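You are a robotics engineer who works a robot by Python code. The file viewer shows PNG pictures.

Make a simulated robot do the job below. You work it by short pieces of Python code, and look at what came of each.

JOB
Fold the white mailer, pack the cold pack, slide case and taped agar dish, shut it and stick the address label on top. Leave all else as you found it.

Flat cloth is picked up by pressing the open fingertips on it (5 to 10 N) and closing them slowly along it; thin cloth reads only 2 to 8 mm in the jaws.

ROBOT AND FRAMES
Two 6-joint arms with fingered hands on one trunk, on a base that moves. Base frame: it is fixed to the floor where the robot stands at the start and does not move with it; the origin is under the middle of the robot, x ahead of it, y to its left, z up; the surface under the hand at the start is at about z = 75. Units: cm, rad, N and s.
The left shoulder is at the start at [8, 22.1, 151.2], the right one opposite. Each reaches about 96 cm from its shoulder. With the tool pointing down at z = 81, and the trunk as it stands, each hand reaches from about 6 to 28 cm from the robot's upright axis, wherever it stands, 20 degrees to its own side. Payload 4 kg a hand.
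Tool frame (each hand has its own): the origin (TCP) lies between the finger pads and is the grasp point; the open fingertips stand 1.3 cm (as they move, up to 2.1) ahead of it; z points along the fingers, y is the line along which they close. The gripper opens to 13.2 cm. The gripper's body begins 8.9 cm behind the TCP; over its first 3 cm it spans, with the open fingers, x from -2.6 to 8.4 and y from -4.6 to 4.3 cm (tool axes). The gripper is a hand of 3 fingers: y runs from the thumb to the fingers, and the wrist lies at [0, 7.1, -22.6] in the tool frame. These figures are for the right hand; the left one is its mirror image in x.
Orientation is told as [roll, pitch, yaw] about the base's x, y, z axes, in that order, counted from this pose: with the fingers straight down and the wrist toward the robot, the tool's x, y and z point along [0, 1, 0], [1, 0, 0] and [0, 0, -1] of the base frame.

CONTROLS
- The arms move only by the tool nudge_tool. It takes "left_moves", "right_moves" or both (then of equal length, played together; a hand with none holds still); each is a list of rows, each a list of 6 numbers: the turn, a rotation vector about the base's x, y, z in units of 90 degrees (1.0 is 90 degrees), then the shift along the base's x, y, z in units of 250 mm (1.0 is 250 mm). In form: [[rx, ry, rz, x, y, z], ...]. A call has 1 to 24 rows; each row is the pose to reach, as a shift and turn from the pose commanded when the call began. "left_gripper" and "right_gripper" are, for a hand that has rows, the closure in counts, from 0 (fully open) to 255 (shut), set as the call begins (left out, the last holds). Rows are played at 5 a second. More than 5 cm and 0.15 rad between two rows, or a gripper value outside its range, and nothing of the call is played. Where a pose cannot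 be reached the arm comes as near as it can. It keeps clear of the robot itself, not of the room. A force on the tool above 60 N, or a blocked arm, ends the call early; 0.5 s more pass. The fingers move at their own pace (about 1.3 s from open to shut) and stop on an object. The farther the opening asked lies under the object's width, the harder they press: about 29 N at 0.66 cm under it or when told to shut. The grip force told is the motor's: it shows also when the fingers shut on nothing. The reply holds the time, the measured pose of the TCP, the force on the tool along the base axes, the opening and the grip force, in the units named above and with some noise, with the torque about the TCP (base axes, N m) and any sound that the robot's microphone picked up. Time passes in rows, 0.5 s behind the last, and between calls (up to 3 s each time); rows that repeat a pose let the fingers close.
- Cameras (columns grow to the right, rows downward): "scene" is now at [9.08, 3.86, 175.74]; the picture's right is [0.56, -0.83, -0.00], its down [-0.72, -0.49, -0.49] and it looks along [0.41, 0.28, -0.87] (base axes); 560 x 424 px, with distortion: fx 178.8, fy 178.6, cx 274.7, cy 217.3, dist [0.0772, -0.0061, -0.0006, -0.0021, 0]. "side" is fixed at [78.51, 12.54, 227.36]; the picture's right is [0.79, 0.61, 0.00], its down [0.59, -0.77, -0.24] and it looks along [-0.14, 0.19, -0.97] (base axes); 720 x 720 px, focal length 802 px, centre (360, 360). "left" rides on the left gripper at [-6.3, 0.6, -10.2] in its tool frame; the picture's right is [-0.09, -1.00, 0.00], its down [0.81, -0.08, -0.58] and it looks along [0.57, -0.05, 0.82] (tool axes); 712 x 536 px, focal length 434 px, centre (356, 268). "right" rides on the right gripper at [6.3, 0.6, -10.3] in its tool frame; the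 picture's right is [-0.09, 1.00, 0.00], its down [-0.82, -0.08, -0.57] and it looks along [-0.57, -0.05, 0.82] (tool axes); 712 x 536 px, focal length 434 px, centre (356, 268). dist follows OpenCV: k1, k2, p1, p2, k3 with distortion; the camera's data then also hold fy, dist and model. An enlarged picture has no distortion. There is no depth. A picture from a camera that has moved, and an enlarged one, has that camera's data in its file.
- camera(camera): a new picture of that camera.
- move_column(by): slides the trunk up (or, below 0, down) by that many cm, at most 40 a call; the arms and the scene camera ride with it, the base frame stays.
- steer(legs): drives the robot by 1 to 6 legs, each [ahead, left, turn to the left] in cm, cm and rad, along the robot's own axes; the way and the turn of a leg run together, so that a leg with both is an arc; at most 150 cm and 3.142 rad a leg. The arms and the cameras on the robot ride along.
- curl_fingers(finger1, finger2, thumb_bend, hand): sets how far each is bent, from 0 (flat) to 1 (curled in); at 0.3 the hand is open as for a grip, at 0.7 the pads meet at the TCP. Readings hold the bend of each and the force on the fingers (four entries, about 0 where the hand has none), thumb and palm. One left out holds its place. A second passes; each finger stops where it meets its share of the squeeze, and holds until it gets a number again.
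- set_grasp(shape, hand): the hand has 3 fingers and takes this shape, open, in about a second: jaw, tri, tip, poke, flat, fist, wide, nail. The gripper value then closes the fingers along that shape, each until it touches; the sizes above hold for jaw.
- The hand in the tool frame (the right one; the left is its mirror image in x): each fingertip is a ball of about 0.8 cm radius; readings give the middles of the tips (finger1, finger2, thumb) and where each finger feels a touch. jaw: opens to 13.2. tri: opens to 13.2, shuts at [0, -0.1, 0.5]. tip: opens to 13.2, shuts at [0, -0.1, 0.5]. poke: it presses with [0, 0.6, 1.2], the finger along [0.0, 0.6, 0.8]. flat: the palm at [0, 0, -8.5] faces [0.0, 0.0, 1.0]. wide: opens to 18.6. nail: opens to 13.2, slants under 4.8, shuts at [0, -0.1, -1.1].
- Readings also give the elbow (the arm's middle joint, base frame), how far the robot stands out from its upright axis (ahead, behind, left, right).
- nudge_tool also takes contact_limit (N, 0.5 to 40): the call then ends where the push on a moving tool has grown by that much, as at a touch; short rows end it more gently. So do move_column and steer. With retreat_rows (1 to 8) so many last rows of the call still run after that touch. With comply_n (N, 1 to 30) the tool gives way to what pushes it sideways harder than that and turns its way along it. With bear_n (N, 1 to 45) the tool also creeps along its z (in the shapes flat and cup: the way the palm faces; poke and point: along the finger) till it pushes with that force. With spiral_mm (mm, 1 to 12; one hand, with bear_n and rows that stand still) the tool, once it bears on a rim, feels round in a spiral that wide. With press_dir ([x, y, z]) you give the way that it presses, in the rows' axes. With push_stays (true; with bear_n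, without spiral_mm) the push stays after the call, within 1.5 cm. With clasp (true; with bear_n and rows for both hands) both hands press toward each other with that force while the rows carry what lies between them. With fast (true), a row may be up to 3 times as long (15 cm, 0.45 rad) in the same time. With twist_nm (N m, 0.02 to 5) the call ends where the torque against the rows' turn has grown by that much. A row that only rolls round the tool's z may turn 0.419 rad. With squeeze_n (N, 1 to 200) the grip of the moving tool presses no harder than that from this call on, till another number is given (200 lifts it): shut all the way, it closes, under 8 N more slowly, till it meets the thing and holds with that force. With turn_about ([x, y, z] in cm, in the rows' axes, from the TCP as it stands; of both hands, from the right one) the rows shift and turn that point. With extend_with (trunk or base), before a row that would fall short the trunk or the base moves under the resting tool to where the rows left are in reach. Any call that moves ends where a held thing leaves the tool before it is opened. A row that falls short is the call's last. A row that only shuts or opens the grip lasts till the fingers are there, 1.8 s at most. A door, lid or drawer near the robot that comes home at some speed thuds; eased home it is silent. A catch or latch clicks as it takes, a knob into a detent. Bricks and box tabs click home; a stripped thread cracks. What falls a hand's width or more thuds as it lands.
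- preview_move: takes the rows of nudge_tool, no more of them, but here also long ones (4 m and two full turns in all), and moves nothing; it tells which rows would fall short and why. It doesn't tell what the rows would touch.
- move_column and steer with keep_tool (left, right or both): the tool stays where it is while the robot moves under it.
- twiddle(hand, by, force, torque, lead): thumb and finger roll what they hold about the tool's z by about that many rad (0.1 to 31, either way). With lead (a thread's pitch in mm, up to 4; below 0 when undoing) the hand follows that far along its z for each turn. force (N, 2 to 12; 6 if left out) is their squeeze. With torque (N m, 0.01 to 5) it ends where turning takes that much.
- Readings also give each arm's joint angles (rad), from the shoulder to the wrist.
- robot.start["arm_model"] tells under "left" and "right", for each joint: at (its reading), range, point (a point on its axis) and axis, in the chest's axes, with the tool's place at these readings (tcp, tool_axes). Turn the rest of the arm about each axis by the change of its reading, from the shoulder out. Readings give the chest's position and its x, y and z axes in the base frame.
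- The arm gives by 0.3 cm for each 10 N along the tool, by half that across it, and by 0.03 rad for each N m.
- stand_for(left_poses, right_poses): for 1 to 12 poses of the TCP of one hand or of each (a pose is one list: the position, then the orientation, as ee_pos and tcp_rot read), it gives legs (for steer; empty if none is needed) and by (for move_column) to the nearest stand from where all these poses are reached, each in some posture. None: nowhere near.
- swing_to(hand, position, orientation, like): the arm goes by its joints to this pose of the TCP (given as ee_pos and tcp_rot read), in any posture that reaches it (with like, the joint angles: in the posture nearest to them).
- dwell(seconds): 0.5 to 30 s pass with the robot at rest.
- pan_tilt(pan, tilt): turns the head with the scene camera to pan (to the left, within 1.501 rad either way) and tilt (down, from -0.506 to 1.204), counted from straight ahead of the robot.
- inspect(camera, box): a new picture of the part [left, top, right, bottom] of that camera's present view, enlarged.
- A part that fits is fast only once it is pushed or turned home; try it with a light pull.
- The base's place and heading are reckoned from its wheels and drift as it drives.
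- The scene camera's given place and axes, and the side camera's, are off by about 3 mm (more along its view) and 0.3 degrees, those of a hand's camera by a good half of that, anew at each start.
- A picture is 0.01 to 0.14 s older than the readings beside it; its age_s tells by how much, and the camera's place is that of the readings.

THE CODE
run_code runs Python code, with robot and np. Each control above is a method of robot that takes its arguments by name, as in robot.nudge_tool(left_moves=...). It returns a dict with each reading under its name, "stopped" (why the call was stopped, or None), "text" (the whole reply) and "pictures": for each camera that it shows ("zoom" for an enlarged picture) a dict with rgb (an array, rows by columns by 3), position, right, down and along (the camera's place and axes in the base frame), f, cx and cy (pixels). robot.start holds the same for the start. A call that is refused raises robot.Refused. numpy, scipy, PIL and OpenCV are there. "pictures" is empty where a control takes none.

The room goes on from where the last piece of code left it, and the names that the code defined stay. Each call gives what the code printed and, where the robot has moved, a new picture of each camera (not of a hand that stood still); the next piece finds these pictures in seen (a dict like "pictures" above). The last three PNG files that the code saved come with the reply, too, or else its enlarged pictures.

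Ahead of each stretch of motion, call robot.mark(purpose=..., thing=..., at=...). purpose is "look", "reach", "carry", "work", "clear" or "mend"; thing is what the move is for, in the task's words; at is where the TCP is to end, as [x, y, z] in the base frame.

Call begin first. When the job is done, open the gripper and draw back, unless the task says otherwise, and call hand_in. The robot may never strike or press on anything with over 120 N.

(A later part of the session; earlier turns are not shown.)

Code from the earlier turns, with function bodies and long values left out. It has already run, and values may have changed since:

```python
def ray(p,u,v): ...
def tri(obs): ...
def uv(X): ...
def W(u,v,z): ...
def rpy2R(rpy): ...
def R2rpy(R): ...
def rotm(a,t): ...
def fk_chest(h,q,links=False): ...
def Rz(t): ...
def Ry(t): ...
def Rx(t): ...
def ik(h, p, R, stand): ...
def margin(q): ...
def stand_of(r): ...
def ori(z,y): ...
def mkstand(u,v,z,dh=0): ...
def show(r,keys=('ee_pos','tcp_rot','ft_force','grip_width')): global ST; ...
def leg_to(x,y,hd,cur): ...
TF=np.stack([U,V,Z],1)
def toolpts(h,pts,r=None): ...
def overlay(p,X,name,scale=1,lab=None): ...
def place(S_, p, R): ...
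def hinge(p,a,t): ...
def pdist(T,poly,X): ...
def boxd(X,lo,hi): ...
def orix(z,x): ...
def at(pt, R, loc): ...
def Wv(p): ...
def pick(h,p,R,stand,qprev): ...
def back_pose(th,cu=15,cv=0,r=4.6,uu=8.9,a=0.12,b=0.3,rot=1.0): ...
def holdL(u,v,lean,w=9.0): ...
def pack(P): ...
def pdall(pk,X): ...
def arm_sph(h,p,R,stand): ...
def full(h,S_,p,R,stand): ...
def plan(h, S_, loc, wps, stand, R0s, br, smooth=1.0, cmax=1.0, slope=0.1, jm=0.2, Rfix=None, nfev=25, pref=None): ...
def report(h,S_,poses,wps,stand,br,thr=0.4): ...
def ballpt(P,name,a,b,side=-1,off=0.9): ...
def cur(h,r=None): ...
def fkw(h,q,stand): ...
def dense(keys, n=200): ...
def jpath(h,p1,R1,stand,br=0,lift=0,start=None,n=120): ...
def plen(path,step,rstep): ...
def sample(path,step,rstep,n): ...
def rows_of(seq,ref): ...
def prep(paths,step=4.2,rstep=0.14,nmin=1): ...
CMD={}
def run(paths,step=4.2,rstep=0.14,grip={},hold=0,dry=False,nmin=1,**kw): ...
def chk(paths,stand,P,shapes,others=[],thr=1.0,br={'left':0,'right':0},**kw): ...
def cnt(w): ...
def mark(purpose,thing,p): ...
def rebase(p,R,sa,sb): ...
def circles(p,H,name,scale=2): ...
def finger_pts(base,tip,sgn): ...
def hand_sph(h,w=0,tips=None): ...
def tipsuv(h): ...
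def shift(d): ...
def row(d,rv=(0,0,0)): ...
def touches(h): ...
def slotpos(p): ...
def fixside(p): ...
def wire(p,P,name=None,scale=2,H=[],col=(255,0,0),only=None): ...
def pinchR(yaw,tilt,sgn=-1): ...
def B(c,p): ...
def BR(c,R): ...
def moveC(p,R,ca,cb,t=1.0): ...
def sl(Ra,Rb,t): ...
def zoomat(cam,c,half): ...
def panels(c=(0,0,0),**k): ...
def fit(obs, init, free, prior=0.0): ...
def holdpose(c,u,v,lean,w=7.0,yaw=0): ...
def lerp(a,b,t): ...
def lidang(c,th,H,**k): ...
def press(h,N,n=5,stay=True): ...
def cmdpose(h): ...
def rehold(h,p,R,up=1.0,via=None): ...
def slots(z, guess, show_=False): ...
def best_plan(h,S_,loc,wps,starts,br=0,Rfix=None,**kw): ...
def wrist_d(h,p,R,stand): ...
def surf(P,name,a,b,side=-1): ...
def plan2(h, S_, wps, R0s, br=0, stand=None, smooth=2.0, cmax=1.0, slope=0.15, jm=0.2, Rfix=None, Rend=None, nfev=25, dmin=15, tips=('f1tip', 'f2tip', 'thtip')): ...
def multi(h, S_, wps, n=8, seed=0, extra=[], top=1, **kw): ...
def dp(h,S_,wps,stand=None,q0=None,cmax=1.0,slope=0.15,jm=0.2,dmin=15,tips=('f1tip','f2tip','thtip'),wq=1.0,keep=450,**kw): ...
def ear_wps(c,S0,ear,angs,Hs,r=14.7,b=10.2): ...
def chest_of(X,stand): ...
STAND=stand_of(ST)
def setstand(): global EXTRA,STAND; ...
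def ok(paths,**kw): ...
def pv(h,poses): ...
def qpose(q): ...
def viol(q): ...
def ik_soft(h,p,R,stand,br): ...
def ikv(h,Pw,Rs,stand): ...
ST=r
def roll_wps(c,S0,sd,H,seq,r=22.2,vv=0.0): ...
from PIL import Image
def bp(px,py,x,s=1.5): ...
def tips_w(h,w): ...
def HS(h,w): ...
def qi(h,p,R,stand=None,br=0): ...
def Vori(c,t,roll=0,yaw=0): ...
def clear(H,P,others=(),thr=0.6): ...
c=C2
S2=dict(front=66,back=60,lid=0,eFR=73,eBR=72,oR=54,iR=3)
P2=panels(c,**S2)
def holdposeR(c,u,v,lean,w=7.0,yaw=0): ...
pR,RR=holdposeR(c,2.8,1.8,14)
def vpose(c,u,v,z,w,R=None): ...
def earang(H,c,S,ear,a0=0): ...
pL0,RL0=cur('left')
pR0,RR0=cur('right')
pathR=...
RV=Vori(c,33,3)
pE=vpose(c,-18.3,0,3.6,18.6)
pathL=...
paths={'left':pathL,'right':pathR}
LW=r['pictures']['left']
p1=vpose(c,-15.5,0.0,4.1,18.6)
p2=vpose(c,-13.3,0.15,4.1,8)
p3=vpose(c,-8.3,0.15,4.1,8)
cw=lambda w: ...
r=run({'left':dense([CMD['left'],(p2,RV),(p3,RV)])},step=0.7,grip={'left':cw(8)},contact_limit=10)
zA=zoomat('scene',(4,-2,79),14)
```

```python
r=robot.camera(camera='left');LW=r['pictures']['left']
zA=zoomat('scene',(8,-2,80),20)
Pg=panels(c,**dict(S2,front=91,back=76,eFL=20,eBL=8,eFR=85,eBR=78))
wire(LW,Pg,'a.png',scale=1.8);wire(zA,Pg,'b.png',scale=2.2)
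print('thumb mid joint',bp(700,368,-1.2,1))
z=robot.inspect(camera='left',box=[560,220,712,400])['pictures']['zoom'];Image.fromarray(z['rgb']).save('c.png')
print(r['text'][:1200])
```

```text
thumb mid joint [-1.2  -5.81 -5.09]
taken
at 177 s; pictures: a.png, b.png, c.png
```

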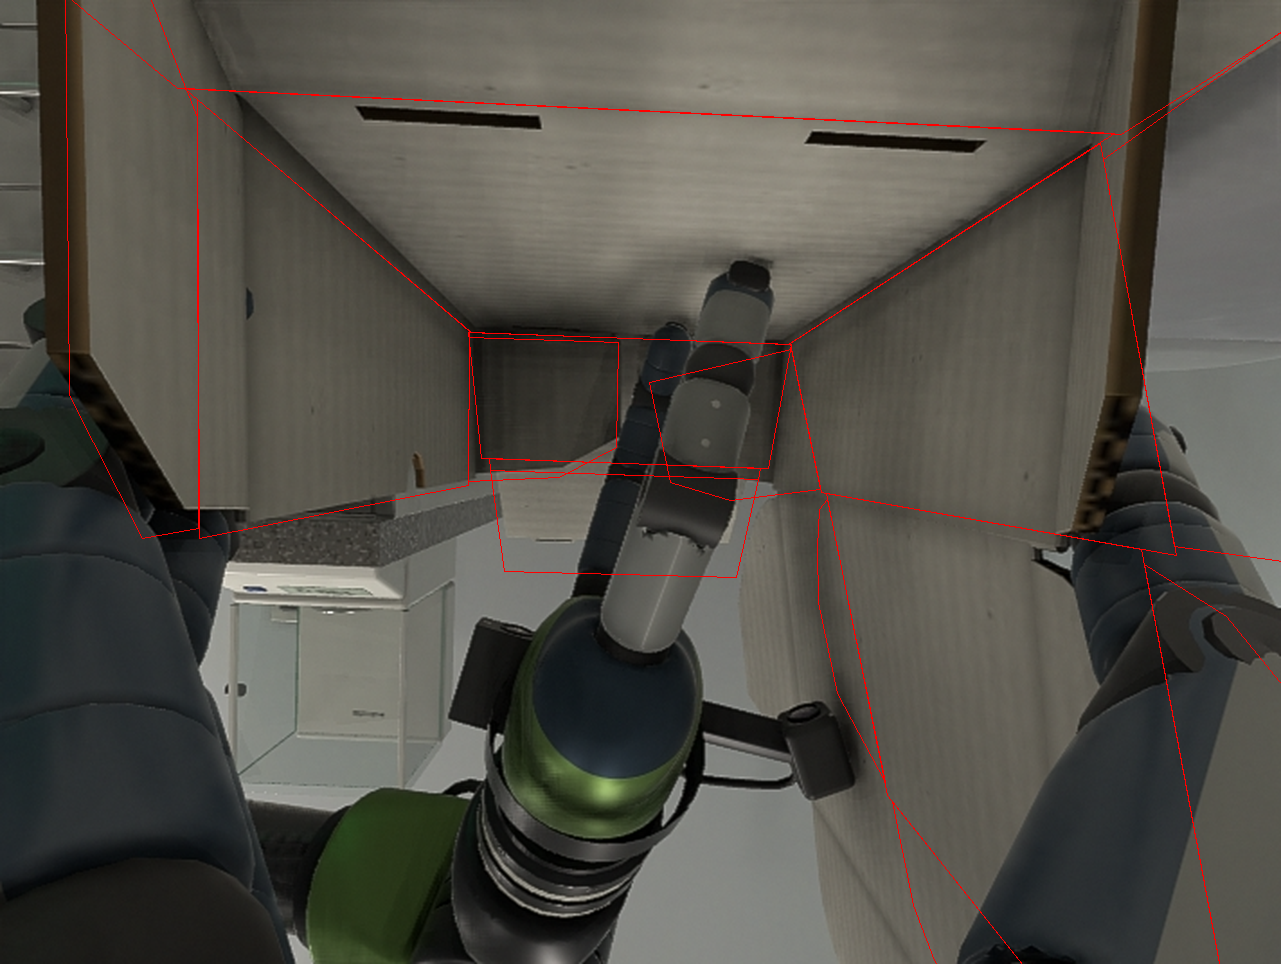

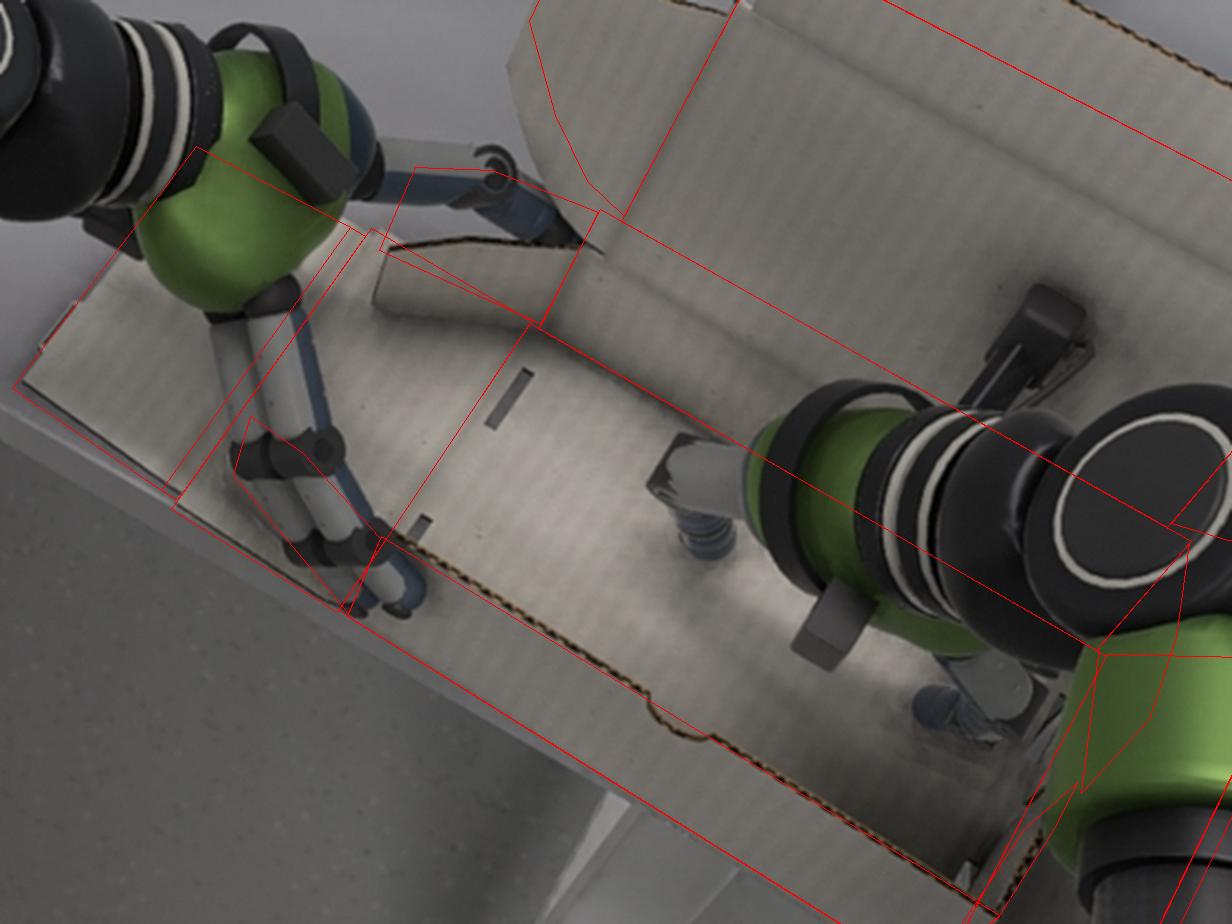

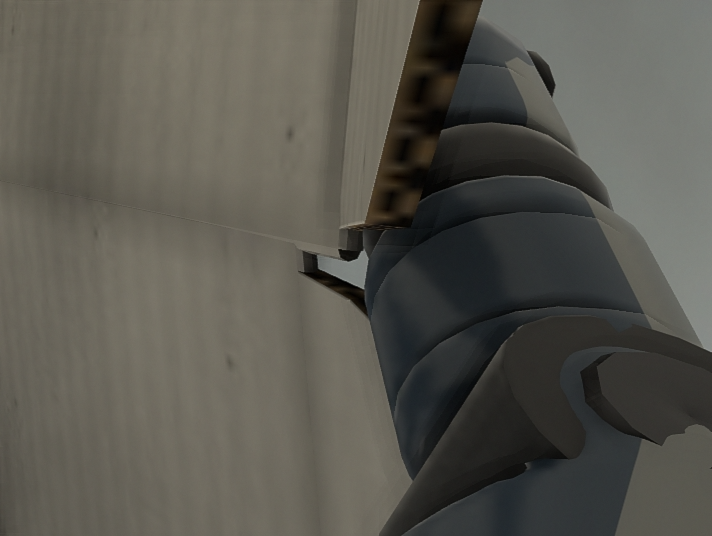

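```python
r=robot.dwell(seconds=0.5);show(r)
print(ST['left_fingertips'],ST['left_bend']);print(np.array([Rz(np.radians(-c[2]))@(t-[c[0],c[1],75.25]) for t in tipsuv('left')]));touches('left');touches('right')
print(r['text'])
```

```text
t 177.6 stopped: None | base [41.9, -52.79, 0.839] chest [41.65, -53.16, 140.0]
  left uvz [ 2.77 -2.63 79.96] z [ 0.84 -0.04 -0.54] y [-0.07 -1.   -0.04] F [-5.04 -4.73  6.  ] w 13.84 g 24.9 ff [12.2, 7.6, 0.1, 0.0, 13.7, 0.1]
  right uvz [15.54 -0.59 76.89] z [ 0.04  0.26 -0.97] y [ 1.   -0.04  0.04] F [ 2.2   0.05 19.6 ] w 6.19 g 3.0 ff [0.0, 10.1, 0.1, 0.0, 8.6, 0.0]
[[-1.17, 6.72, 0.64], [1.14, 6.65, 0.67], [0.02, -7.89, 0.06]] [0.34, 0.35, 0.32]
[[-10.45  -6.69   3.09]
 [ -9.17  -6.74   5.01]
 [ -9.86   7.84   5.03]]
   touch left [-1.22  6.17  0.73] rel [-0.05 -0.55  0.09] 0.56 at [ 2.3  -8.72 78.28]
   touch left [1.08 6.01 0.34] rel [-0.06 -0.64 -0.33] 0.72 at [ 3.22 -8.71 80.42]
   touch left [ 0.07 -7.12 -0.47] rel [ 0.05  0.77 -0.53] 0.94 at [ 2.91  4.47 80.58]
   touch right [-1.57  4.61  1.3 ] rel [-0.35  0.08  0.87] 0.94 at [20.15 -1.94 75.4 ]
   touch right [-0.54 -4.24  1.32] rel [-0.57 -0.47  1.02] 1.26 at [11.35 -0.61 75.32]
clock: 177.6
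left_ee_pos: [71.12, -5.5, 79.96]
left_tcp_rot: [0.995, 0.043, -2.351]
left_ft_force: [-6.9, -0.3, 6.0]
left_mean force: [-8.11, -1.14, 5.27]
left_moment: [-0.09, -0.01, -0.02]
left_grip_width: 13.84
left_grip_force: 24.9
left_shape: wide
left_bend: [0.34, 0.35, 0.32]
left_finger forces: [12.2, 7.6, 0.1, 0.0, 13.7, 0.1]
left_fingertips: [[-1.17, 6.72, 0.64], [1.14, 6.65, 0.67], [0.02, -7.89, 0.06]]
left_touch: [[-1.22, 6.17, 0.73], [1.08, 6.01, 0.34], [0.07, -7.12, -0.47]]
left_joint angles: [0.173, 0.131, 0.0, 1.211, 1.239, -0.956, 2.71]
left_elbow: [35.15, -24.83, 103.17]
right_ee_pos: [82.13, -12.27, 76.89]
right_tcp_rot: [0.261, -0.036, -0.748]
right_ft_force: [1.7, -1.4, 19.6]
right_mean force: [1.49, -1.47, 19.19]
right_still pressing with: 22
right_moment: [0.05, -0.16, -0.03]
right_grip_width: 6.19
right_grip_force: 3.0
right_shape: jaw
right_bend: [0.53, 0.48, 0.51]
right_finger forces: [0.0, 10.1, 0.1, 0.0, 8.6, 0.0]
right_fingertips: [[1.23, 3.53, 0.48], [-1.22, 4.53, 0.43], [0.03, -3.77, 0.3]]
right_touch: [-, [-1.57, 4.61, 1.3], [-0.54, -4.24, 1.32]]
right_joint angles: [-0.291, 0.204, 0.0, 1.323, 0.616, -1.148, 1.637]
right_elbow: [68.21, -51.4, 104.15]
trunk travel left (down, up): [-65.3, 18.7]
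robot x, y, heading: [41.9, -52.79, 0.839]
stands out: [64.1, 29.0, 35.6, 30.9]
chest position: [41.65, -53.16, 140.0]
chest axes: [[0.6663, 0.7457, 0.0008], [-0.7457, 0.6663, -0.0009], [-0.0012, 0.0, 1.0]]
head pan, tilt: [0.595, 1.054]
at 178 s; pictures: scene, right, left, side
```

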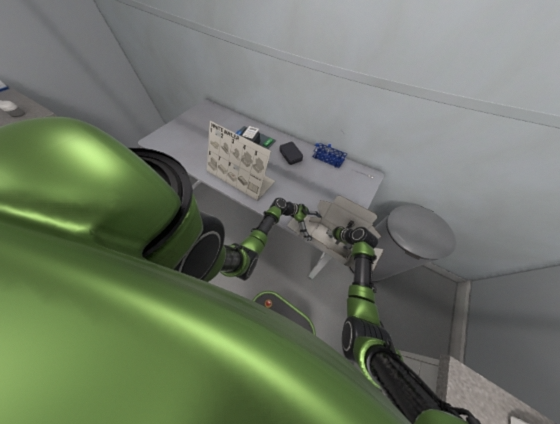

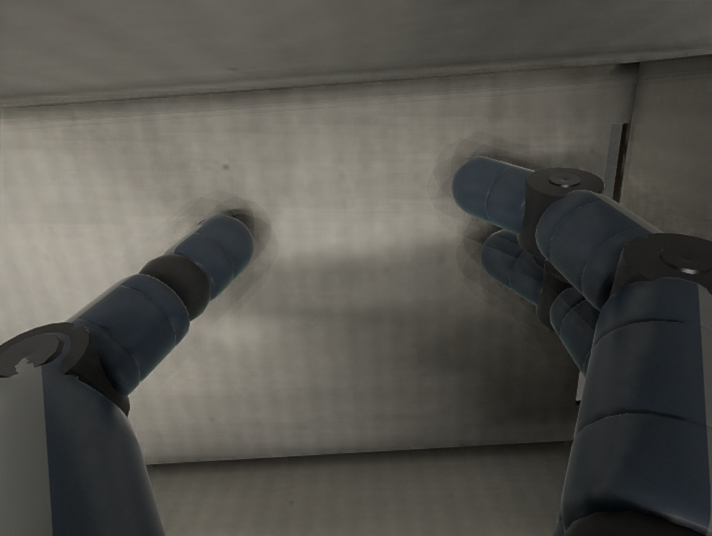

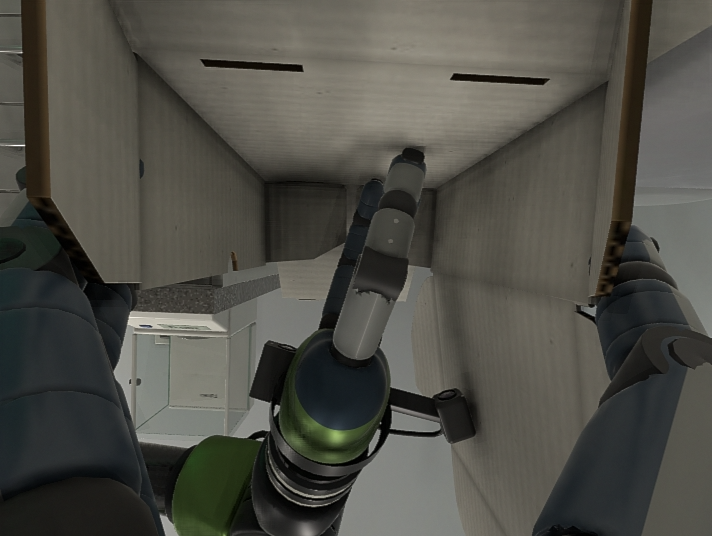

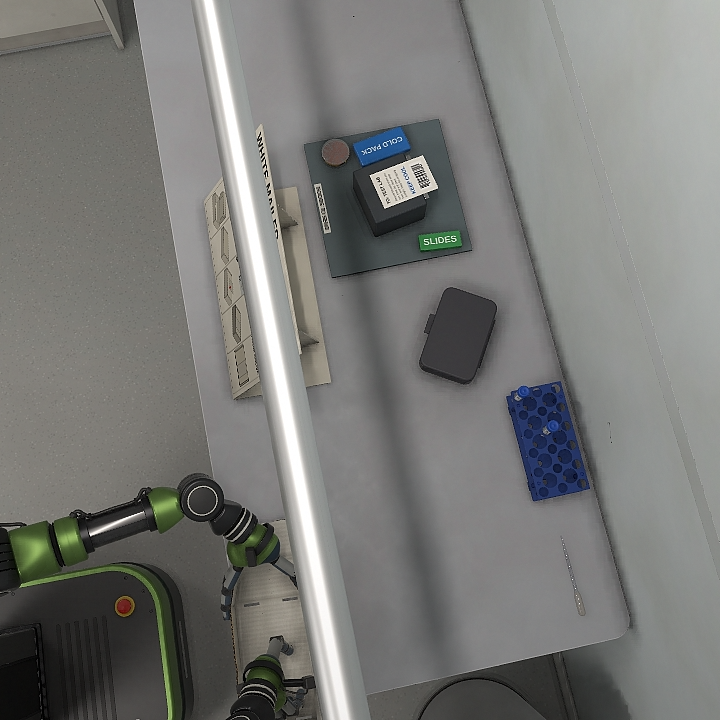

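```python
LW=robot.camera(camera='left')['pictures']['left'];RW=robot.camera(camera='right')['pictures']['right']
Image.fromarray(LW['rgb']).resize((1424,1072),Image.LANCZOS).save('a.png')
z=robot.inspect(camera='left',box=[230,150,470,330])['pictures']['zoom'];ZL2=z;Image.fromarray(z['rgb']).resize((1424,1072),Image.LANCZOS).save('b.png');print(z['rgb'].shape)
zA=zoomat('scene',(22,-3,80),12);Image.fromarray(zA['rgb']).resize((1120,848),Image.LANCZOS).save('c.png')
```

```text
(536, 712, 3)
at 178 s; pictures: a.png, b.png, c.png
```

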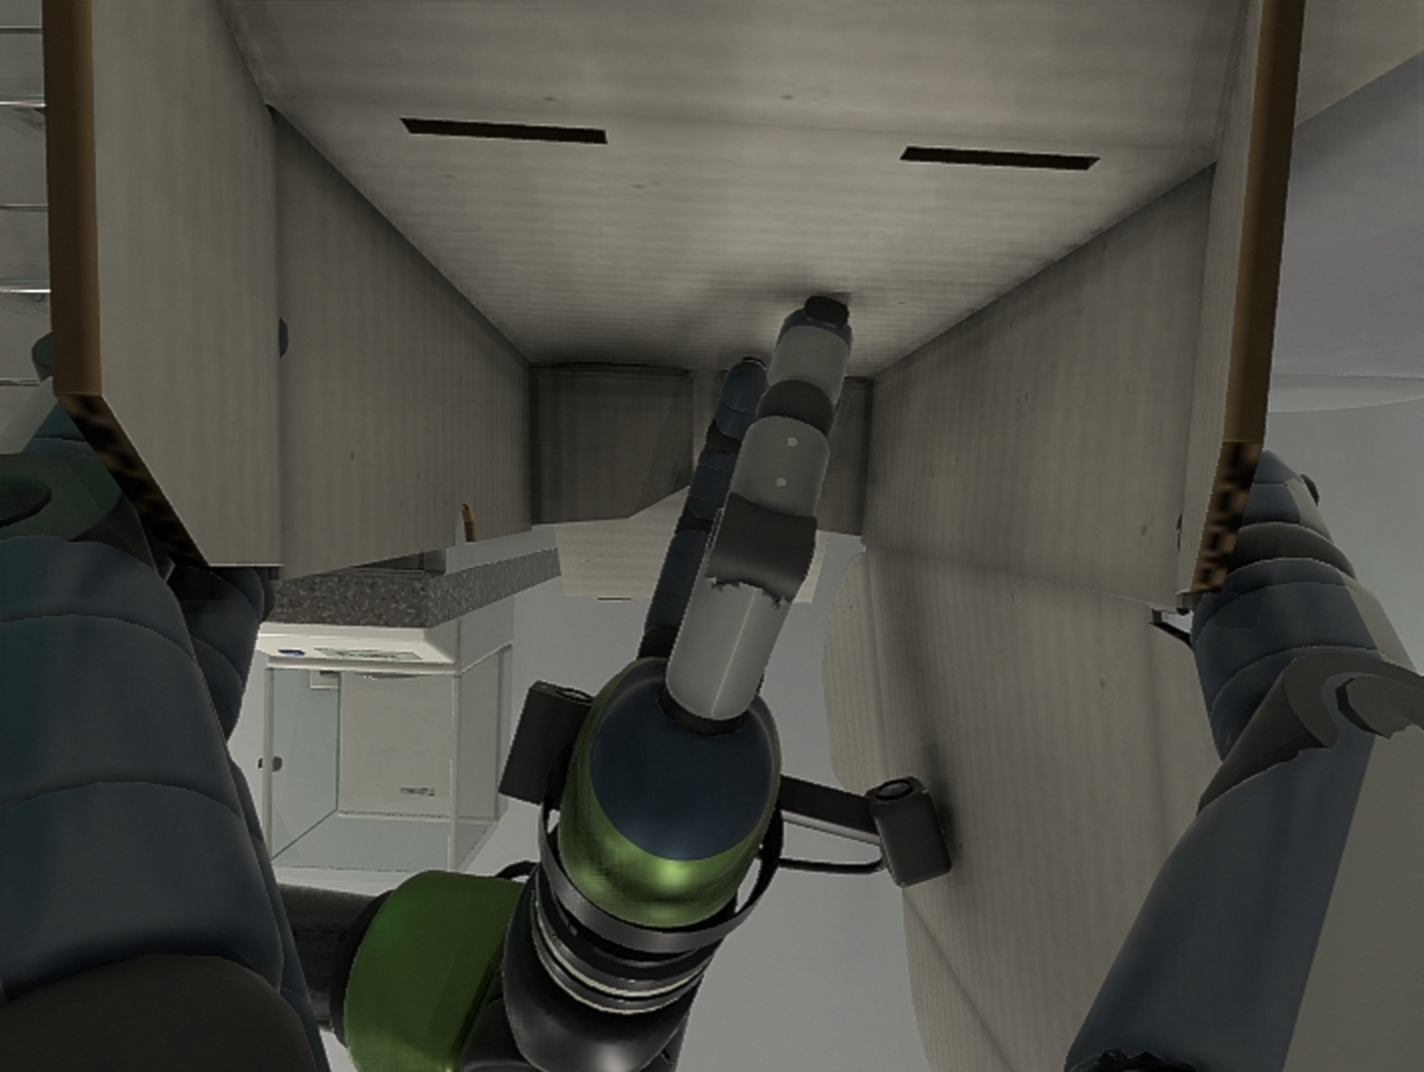

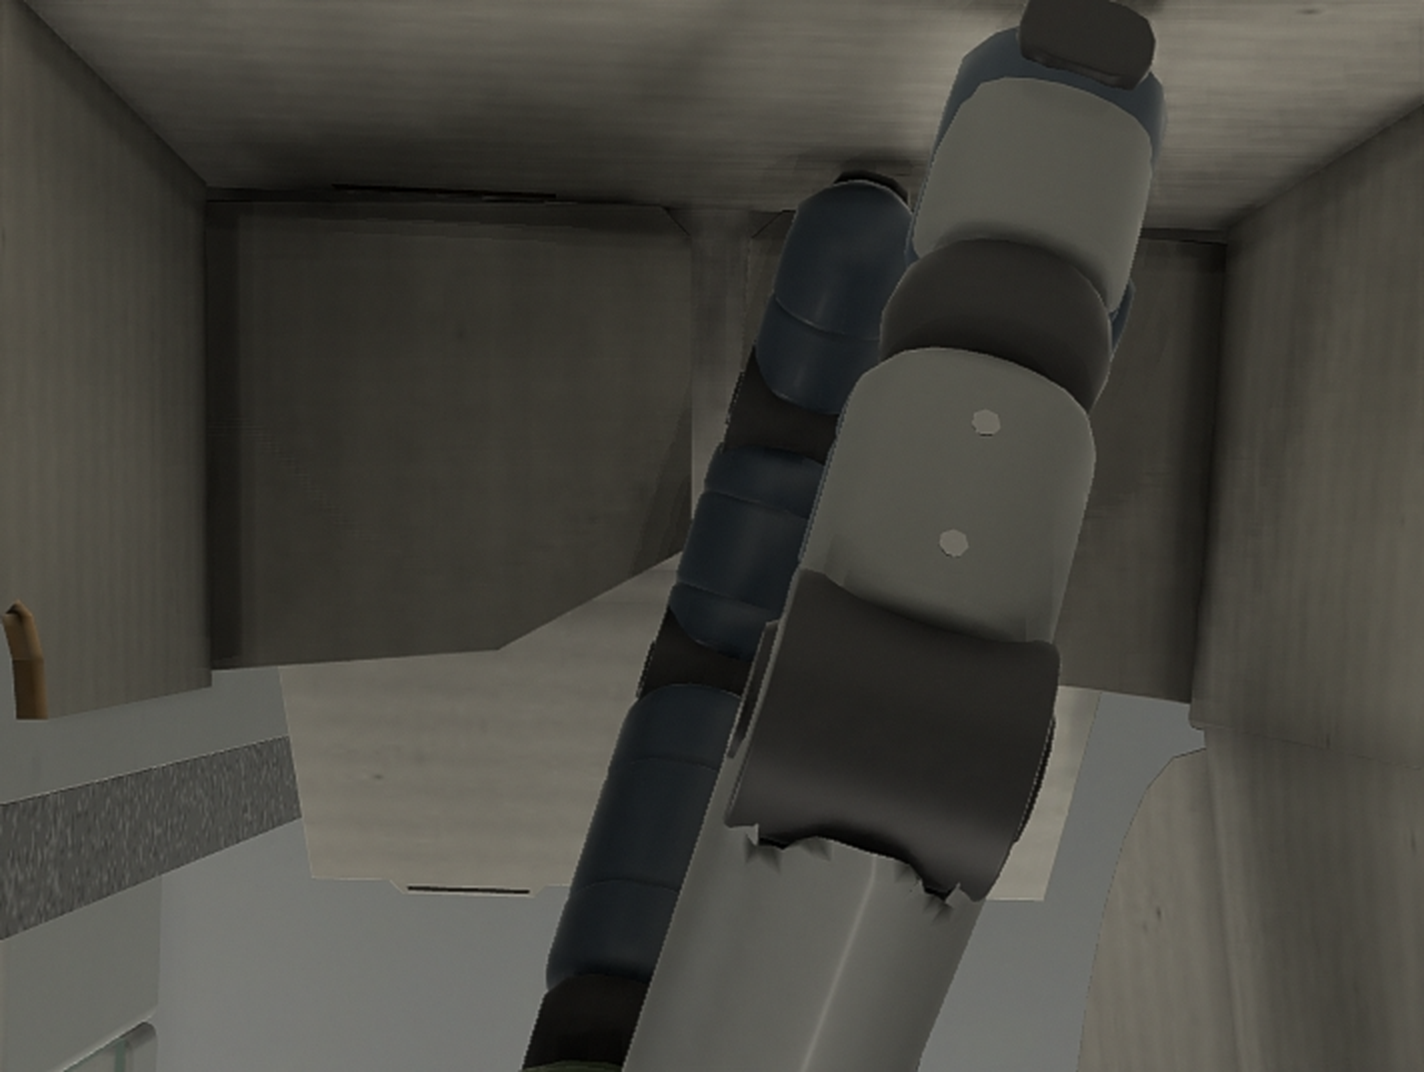

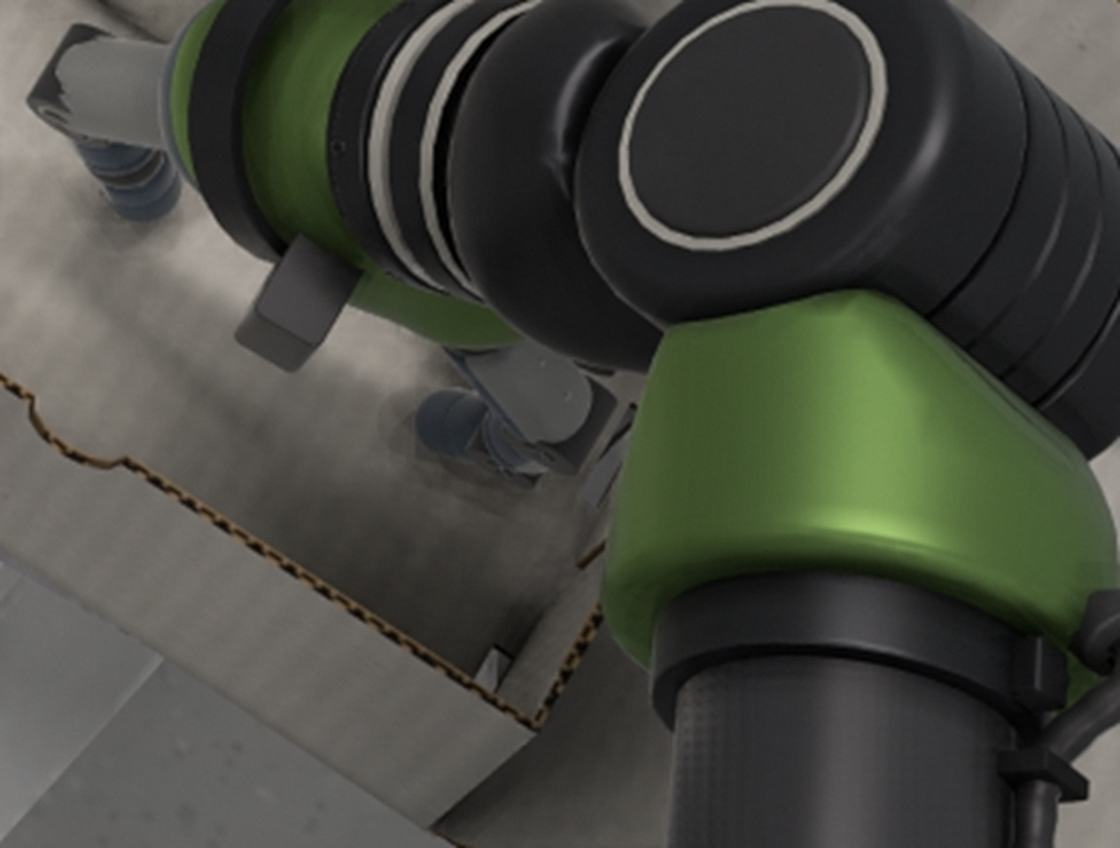

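```python
k,Pf=fit([(LW,2,'base',-10.15,-3.5,503,131),(LW,2,'base',-10.15,3.48,1000,158),(LW,2,'base',10.35,-6.55,531,365),(LW,2,'base',10.35,6.55,874,378),(RW,1,'base',10.35,6.55,638,64)],dict(cu=12.92,cv=-3,cr=-2.3),['cu','cv','cr'])
C3=(k['cu'],k['cv'],k['cr'])
def toB(c,p): return Rz(np.radians(-c[2]))@(np.array(p,float)-[c[0],c[1],75.25])
def hitB(c,pic,x,y,s,axis,val):
    o,d=ray(pic,x/s-0.5,y/s-0.5);o=toB(c,uv(o));d=Rz(np.radians(-c[2]))@(TF.T@d);t=(val-o[axis])/d[axis];return o+t*d
for n,xy in (('fb',(206,200)),('ft',(212,686)),('bb',(1228,240)),('bt',(1192,720)),('earroot',(212,668)),('earcorner',(498,650)),('eartip',(690,545)),('earbot',(665,208))):
    print(n,hitB(C3,ZL2,*xy,2,0,10.35))
for n,xy in (('fb',(270,106)),('ft',(283,578)),('bb',(1216,160)),('bt',(1178,608))): print(n,hitB(C3,LW,*xy,2,0,-10.35))
print(np.array([toB(C3,t) for t in tipsuv('left')]))
```

```text
{'cu': 12.99, 'cv': -2.81, 'cr': -3.87} res [0.13 0.13 0.15 0.12 0.09]
fb [10.35 -6.43  0.07]
ft [10.35 -6.2   6.15]
bb [10.35  6.5   0.04]
bt [10.35  6.29  6.18]
earroot [10.35 -6.2   5.93]
earcorner [10.35 -2.62  5.58]
eartip [10.35 -0.23  4.17]
earbot [10.35 -0.69 -0.07]
fb [-10.35  -6.53  -0.16]
ft [-10.35  -6.26   6.14]
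bb [-10.35   6.46  -0.13]
bt [-10.35   6.26   6.19]
[[-10.32  -7.17   3.09]
 [ -9.04  -7.19   5.01]
 [-10.13   7.37   5.03]]
at 178 s; pictures: none, as the robot has not moved
```

```python
pL,RL=cmdpose('left');print(pL,cur('left')[0])
pt=cur('left')[0]+np.array([1.25,0.05,-0.85])
mark('work','white mailer: hold front and back walls upright',pt)
r=run({'left':dense([(pL,RL),(pt,RL)])},step=0.5,squeeze_n=9,contact_limit=12)
print(ST['left_fingertips'],np.array([toB(C3,t) for t in tipsuv('left')]));touches('left');touches('right')
```

```text
[ 2.9  -2.51 79.8 ] [ 2.77 -2.63 79.96]
t 179.1 stopped: None | base [41.9, -52.79, 0.839] chest [41.7, -53.13, 140.1]
  left uvz [ 3.57 -2.62 79.46] z [ 0.84 -0.03 -0.54] y [-0.06 -1.   -0.04] F [-14.31  -2.68   6.8 ] w 14.02 g 9.2 ff [6.8, 3.6, 0.1, 0.0, 9.1, 0.0]
  right uvz [15.57 -0.57 76.91] z [ 0.04  0.26 -0.97] y [ 1.   -0.04  0.03] F [ 4.82 -1.   23.8 ] w 6.4 g 0.5 ff [0.0, 11.1, 0.0, 0.0, 11.9, 0.1]
  >> left joints allow a turn about the tool's z of: [1.222, -0.175]
[[-1.18, 6.69, 0.62], [1.21, 7.14, 0.56], [0.04, -8.25, -0.07]] [[-9.49 -7.07  2.58]
 [-8.23 -7.61  4.6 ]
 [-9.51  7.79  4.65]]
   touch left [-1.2   6.37  0.38] rel [-0.02 -0.32 -0.24] 0.4 at [ 2.86 -8.9  77.96]
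   touch left [ 1.18  5.91 -2.07] rel [-0.03 -1.23 -2.63] 2.9 at [ 2.12 -8.55 81.31]
   touch left [ 0.21 -6.79 -1.97] rel [ 0.17  1.46 -1.9 ] 2.4 at [ 2.44  4.18 81.01]
   touch right [-1.6   4.63  1.28] rel [-0.38  0.1   0.85] 0.94 at [20.2  -1.98 75.41]
   touch right [-0.54 -4.1   1.28] rel [-0.57 -0.33  0.98] 1.18 at [11.52 -0.59 75.4 ]
at 179 s; pictures: scene, left, side
```

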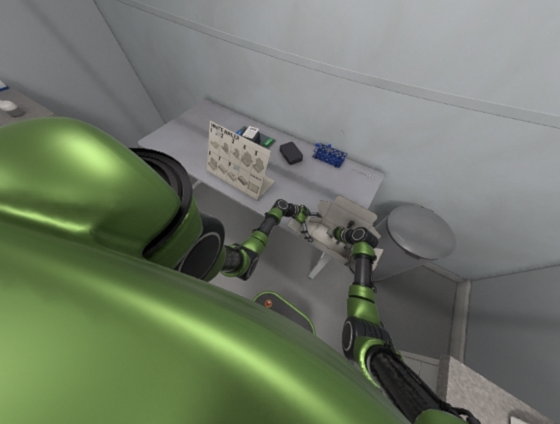

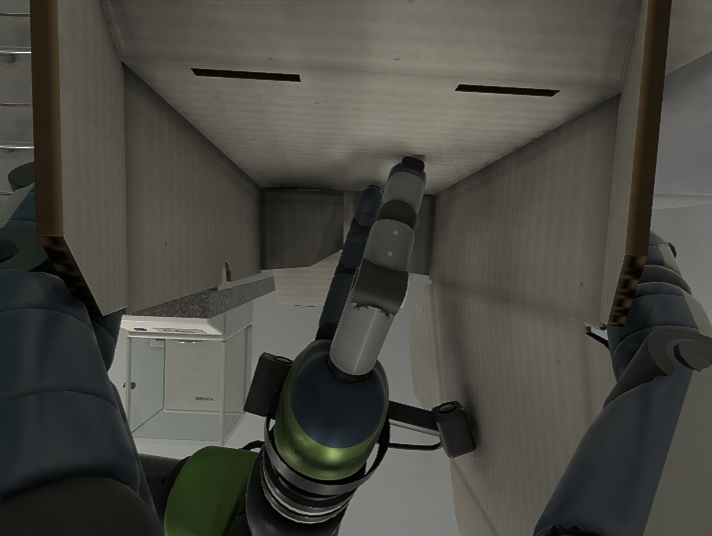

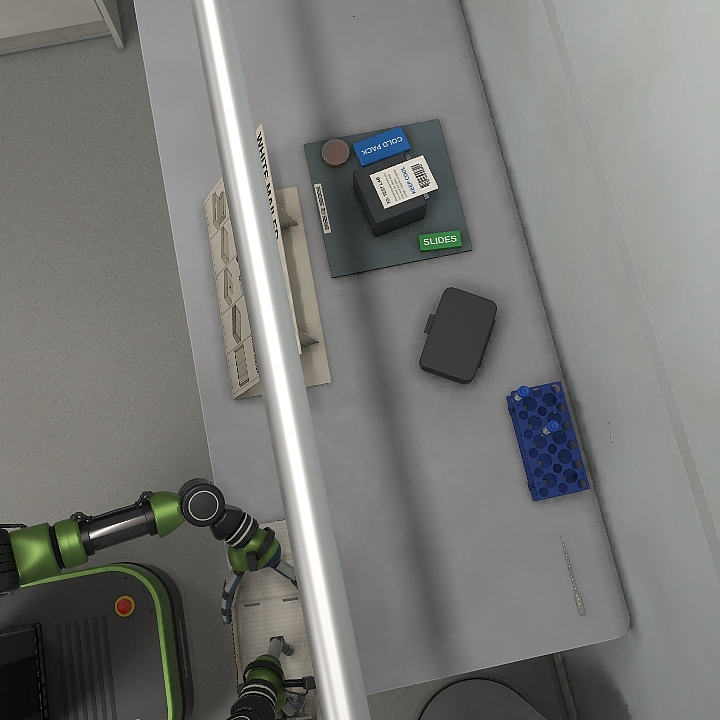

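```python
S3=dict(front=91,back=91,lid=0,eFR=88,eBR=88,oR=54,iR=3,eFL=25,eBL=25)
def rollori(c,h,tilt,lean=14):
    s=1 if h=='right' else -1;l=np.radians(lean)
    R=ori((0,np.sin(l),-np.cos(l)),(s,0,0));return BR(c,TF@rotm((0,1,0),np.radians(s*tilt))@TF.T@R)
def thumb_on(c,S,h,sd,o,i,a,vv,R,w):
    k=dict(S);k['o'+sd]=o;k['i'+sd]=i;P=panels(c,**k);s=1 if sd=='R' else -1
    pt,n=surf(P,'i'+sd,s*a,vv);H=HS(h,w);tip=np.array(tips_w(h,w)[2]);p=at(pt+n*4,R,tip);T,pl=P['i'+sd]
    for _ in range(12):
        nm,X,rad=place(H,p,R);m=[j for j,x in enumerate(nm) if x.startswith('th')];d=(pdist(T,pl,X[m])-rad[m]).min();p=p-n*d
    return p,P
c=(C3[0]+0.2,C3[1],C3[2]);HL=full('left',hand_sph('left',tips=ST['left_fingertips']),*cur('left'),STAND)
seqR=[(54,3,23.5,22),(68,6,23.4,22),(82,10,23.2,21),(91,22,23.0,18),(91,45,22.7,13),(91,70,22.4,7),(91,95,22.2,2),(91,120,22.0,0),(91,148,21.9,0)]
psR=[]
for o,i,a,t in seqR:
    R=rollori(c,'right',t);p,P=thumb_on(c,S3,'right','R',o,i,a,-0.8,R,5);psR.append((p,R))
    print(o,i,p,toB(c,p+TF.T@R@np.array(tips_w('right',5)[2])),(TF.T@R)[:,2],qi('right',p,R),clear(full('right',HS('right',5),p,R,STAND),P,[HL],0.9))
```

```text
54 3 [35.9  -5.25 83.8 ] [19.52 -0.8   9.44] [-0.35  0.27 -0.9 ] q [ 0.37  0.1   1.53  1.11 -1.7   1.32] m 0.30 D 57 wd 42 {'th-iR': 0.0, 'thtip-iR': 0.9}
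68 6 [32.52 -5.02 85.86] [16.13 -0.8  11.5 ] [-0.35  0.27 -0.9 ] q [ 0.3   0.07  1.62  1.12 -1.66  1.41] m 0.34 D 55 wd 41 {'th-iR': 0.0, 'thtip-iR': 0.3}
82 10 [28.96 -4.78 86.73] [12.54 -0.8  12.31] [-0.33  0.26 -0.91] q [ 0.2   0.05  1.68  1.09 -1.6   1.48] m 0.41 D 54 wd 40 {'th-iR': 0.0, 'thtip-iR': 0.0}
91 22 [25.96 -4.58 86.68] [ 9.49 -0.8  12.09] [-0.28  0.26 -0.92] q [ 0.1   0.04  1.71  1.02 -1.53  1.54] m 0.48 D 53 wd 40 {'th-iR': 0.2, 'thtip-iR': -0.0}
91 45 [24.27 -4.46 85.9 ] [ 7.76 -0.8  11.02] [-0.2   0.26 -0.95] q [ 0.02  0.04  1.72  0.92 -1.48  1.58] m 0.53 D 53 wd 40 {'th-iR': 0.5, 'thtip-iR': -0.0}
91 70 [23.07 -4.38 84.58] [ 6.53 -0.8   9.34] [-0.1   0.25 -0.96] q [-0.06  0.05  1.71  0.79 -1.43  1.62] m 0.58 D 53 wd 40 {'th-iR': 0.7, 'thtip-iR': -0.0}
91 95 [22.55 -4.35 82.98] [ 6.03 -0.8   7.44] [-0.02  0.24 -0.97] q [-0.12  0.06  1.67  0.7  -1.39  1.65] m 0.61 D 54 wd 40 {'th-iR': 0.8, 'thtip-iR': 0.0}
91 120 [22.83 -4.36 81.26] [ 6.32 -0.8   5.6 ] [ 0.02  0.24 -0.97] q [-0.13  0.06  1.63  0.66 -1.36  1.63] m 0.65 D 55 wd 40 {'th-iR': 0.9, 'thtip-iR': -0.0}
91 148 [23.86 -4.43 79.54] [ 7.35 -0.8   3.88] [ 0.02  0.24 -0.97] q [-0.11  0.05  1.58  0.68 -1.34  1.58] m 0.67 D 56 wd 40 {'th-iR': 0.7, 'thtip-iR': -0.0}
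at 179 s; pictures: none, as the robot has not moved
```

```python
pm,R0_=cur('right');p0=cmdpose('right')[0];Ra=psR[0][1];pA=psR[0][0]+[1.5,0,-0.2]
pathR=dense([(p0,R0_),(pm+[0,0,0.5],R0_),(pm+[0.2,-1.6,2.5],R0_),(pm+[1.5,-3.0,8.0],R0_),(np.array([26,-4.5,89.0]),sl(R0_,Ra,0.4)),(np.array([35,-5.2,88.6]),sl(R0_,Ra,0.9)),(pA+[0.5,0,2.0],Ra),(pA,Ra)])
P3=panels(c,**S3)
chk({'right':pathR},STAND,P3,{'right':HS('right',5.5)},others=[HL],thr=1.0,step=1.0)
pathL=dense([CMD['left'],(np.array([3.62,-2.62,79.3]),CMD['left'][1])])
print(ok({'right':pathR}))
```

```text
n 37 margin {'right': 0.24} maxdq {'right': 0.05} {'r:f1tip-base': (0.6, 0), 'r:f2-base': (0.9, 0), 'r:f2tip-base': (0.0, 0), 'r:th-base': (0.9, 0), 'r:thtip-base': (0.1, 0), 'r:cam-lid': (-1.7, 0), 'r:f1tip-table': (0.9, 0), 'r:f2tip-table': (0.3, 0), 'r:thtip-table': (0.4, 0), 'r:cam-tuck': (0.5, 5), 'r:f2tip-iR': (0.3, 22), 'r:f1tip-iR': (0.8, 22)}
True
at 179 s; pictures: scene, side
```

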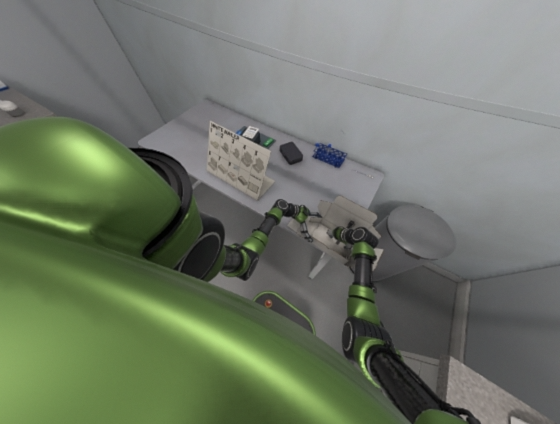

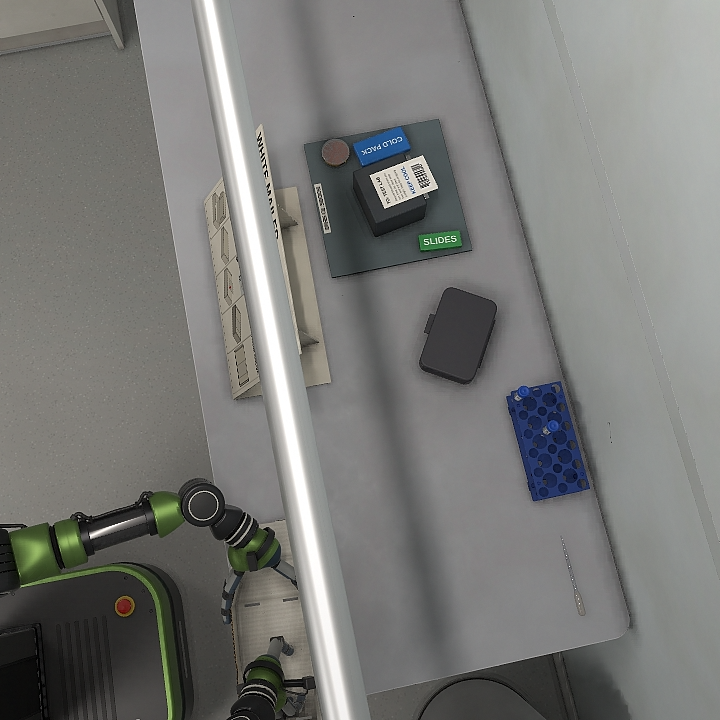

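```python
pathR=dense([(p0,R0_),(pm+[0,0,0.5],R0_),(pm+[0.2,-1.8,2.5],R0_),(pm+[1.5,-3.2,8.5],R0_),(np.array([25.5,-4.5,90.3]),sl(R0_,Ra,0.35)),(np.array([35,-5.2,89.6]),sl(R0_,Ra,0.85)),(pA+[0.6,0,2.2],Ra),(pA,Ra)])
chk({'right':pathR},STAND,P3,{'right':HS('right',5.5)},others=[HL],thr=1.0,step=1.0)
pathL=dense([CMD['left'],(np.array([3.8,-2.6,79.25]),CMD['left'][1])])
mark('reach','white mailer: right side wall',pA)
r=run({'left':pathL,'right':pathR},step=3.2,grip={'right':cnt(5)},squeeze_n=13)
print(ST['left_fingertips'],np.array([toB(C3,t) for t in tipsuv('left')]));touches('left')
zA=zoomat('scene',(16,-3,80),22);wire(zA,P3,'a.png',scale=2.2)
cc=slots(zoomat('scene',(13,-3,76),16),C3)
```

```text
n 39 margin {'right': 0.23} maxdq {'right': 0.05} {'r:f1tip-base': (0.6, 0), 'r:f2-base': (0.9, 0), 'r:f2tip-base': (0.0, 0), 'r:th-base': (0.9, 0), 'r:thtip-base': (0.2, 0), 'r:cam-lid': (-1.7, 0), 'r:f1tip-table': (0.9, 0), 'r:f2tip-table': (0.3, 0), 'r:thtip-table': (0.4, 0), 'r:cam-tuck': (0.7, 5)}
t 180.2 stopped: stopped in row 4 (right hand): the held thing left the tool; the commanded pose is now the measured one | base [41.9, -52.8, 0.839] chest [42.12, -52.76, 139.95]
  left uvz [ 4.08 -2.45 79.18] z [ 0.84 -0.04 -0.54] y [-0.06 -1.   -0.03] F [ 0.07 -0.08  2.3 ] w 13.82 g 13.5 ff [7.3, 4.1, 0.0, 0.0, 10.4, 0.0]
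  right uvz [15.93 -1.79 78.44] z [ 0.04  0.24 -0.97] y [ 1.   -0.04  0.03] F [-0.48 -0.67  0.2 ] w 4.95 g 0.1 ff [0.1, 0.1, 0.0, 0.0, 0.1, 0.0]
  >> left joints allow a turn about the tool's z of: [1.396, -0.175]
  >> right joints allow a turn about the tool's z of: [1.047, -5.061]
  >> stopped in row 4 (right hand): the held thing left the tool; the commanded pose is now the measured one
[[-1.21, 6.69, 0.72], [1.21, 6.57, 0.66], [-0.13, -8.22, 0.05]] [[-8.95 -6.88  2.3 ]
 [-7.69 -6.83  4.36]
 [-8.97  7.98  4.07]]
   touch left [-1.15  5.95  0.65] rel [ 0.06 -0.74 -0.07] 0.75 at [ 3.62 -8.33 77.66]
   touch left [ 1.16  5.73 -2.02] rel [-0.05 -0.84 -2.68] 2.81 at [ 2.64 -8.16 81.06]
   touch left [ 0.1  -7.24 -0.63] rel [ 0.23  0.98 -0.68] 1.21 at [ 4.07  4.79 79.85]
slots [[-10.15   3.48   4.22   1.67   0.71]
 [-10.15  -3.5    2.97  -6.33   0.34]
 [ 10.15   3.48  22.97  -0.58   0.58]
 [ 10.15  -3.5   24.02  -5.88   0.39]]
at 180 s; pictures: scene, right, left, side, a.png
```

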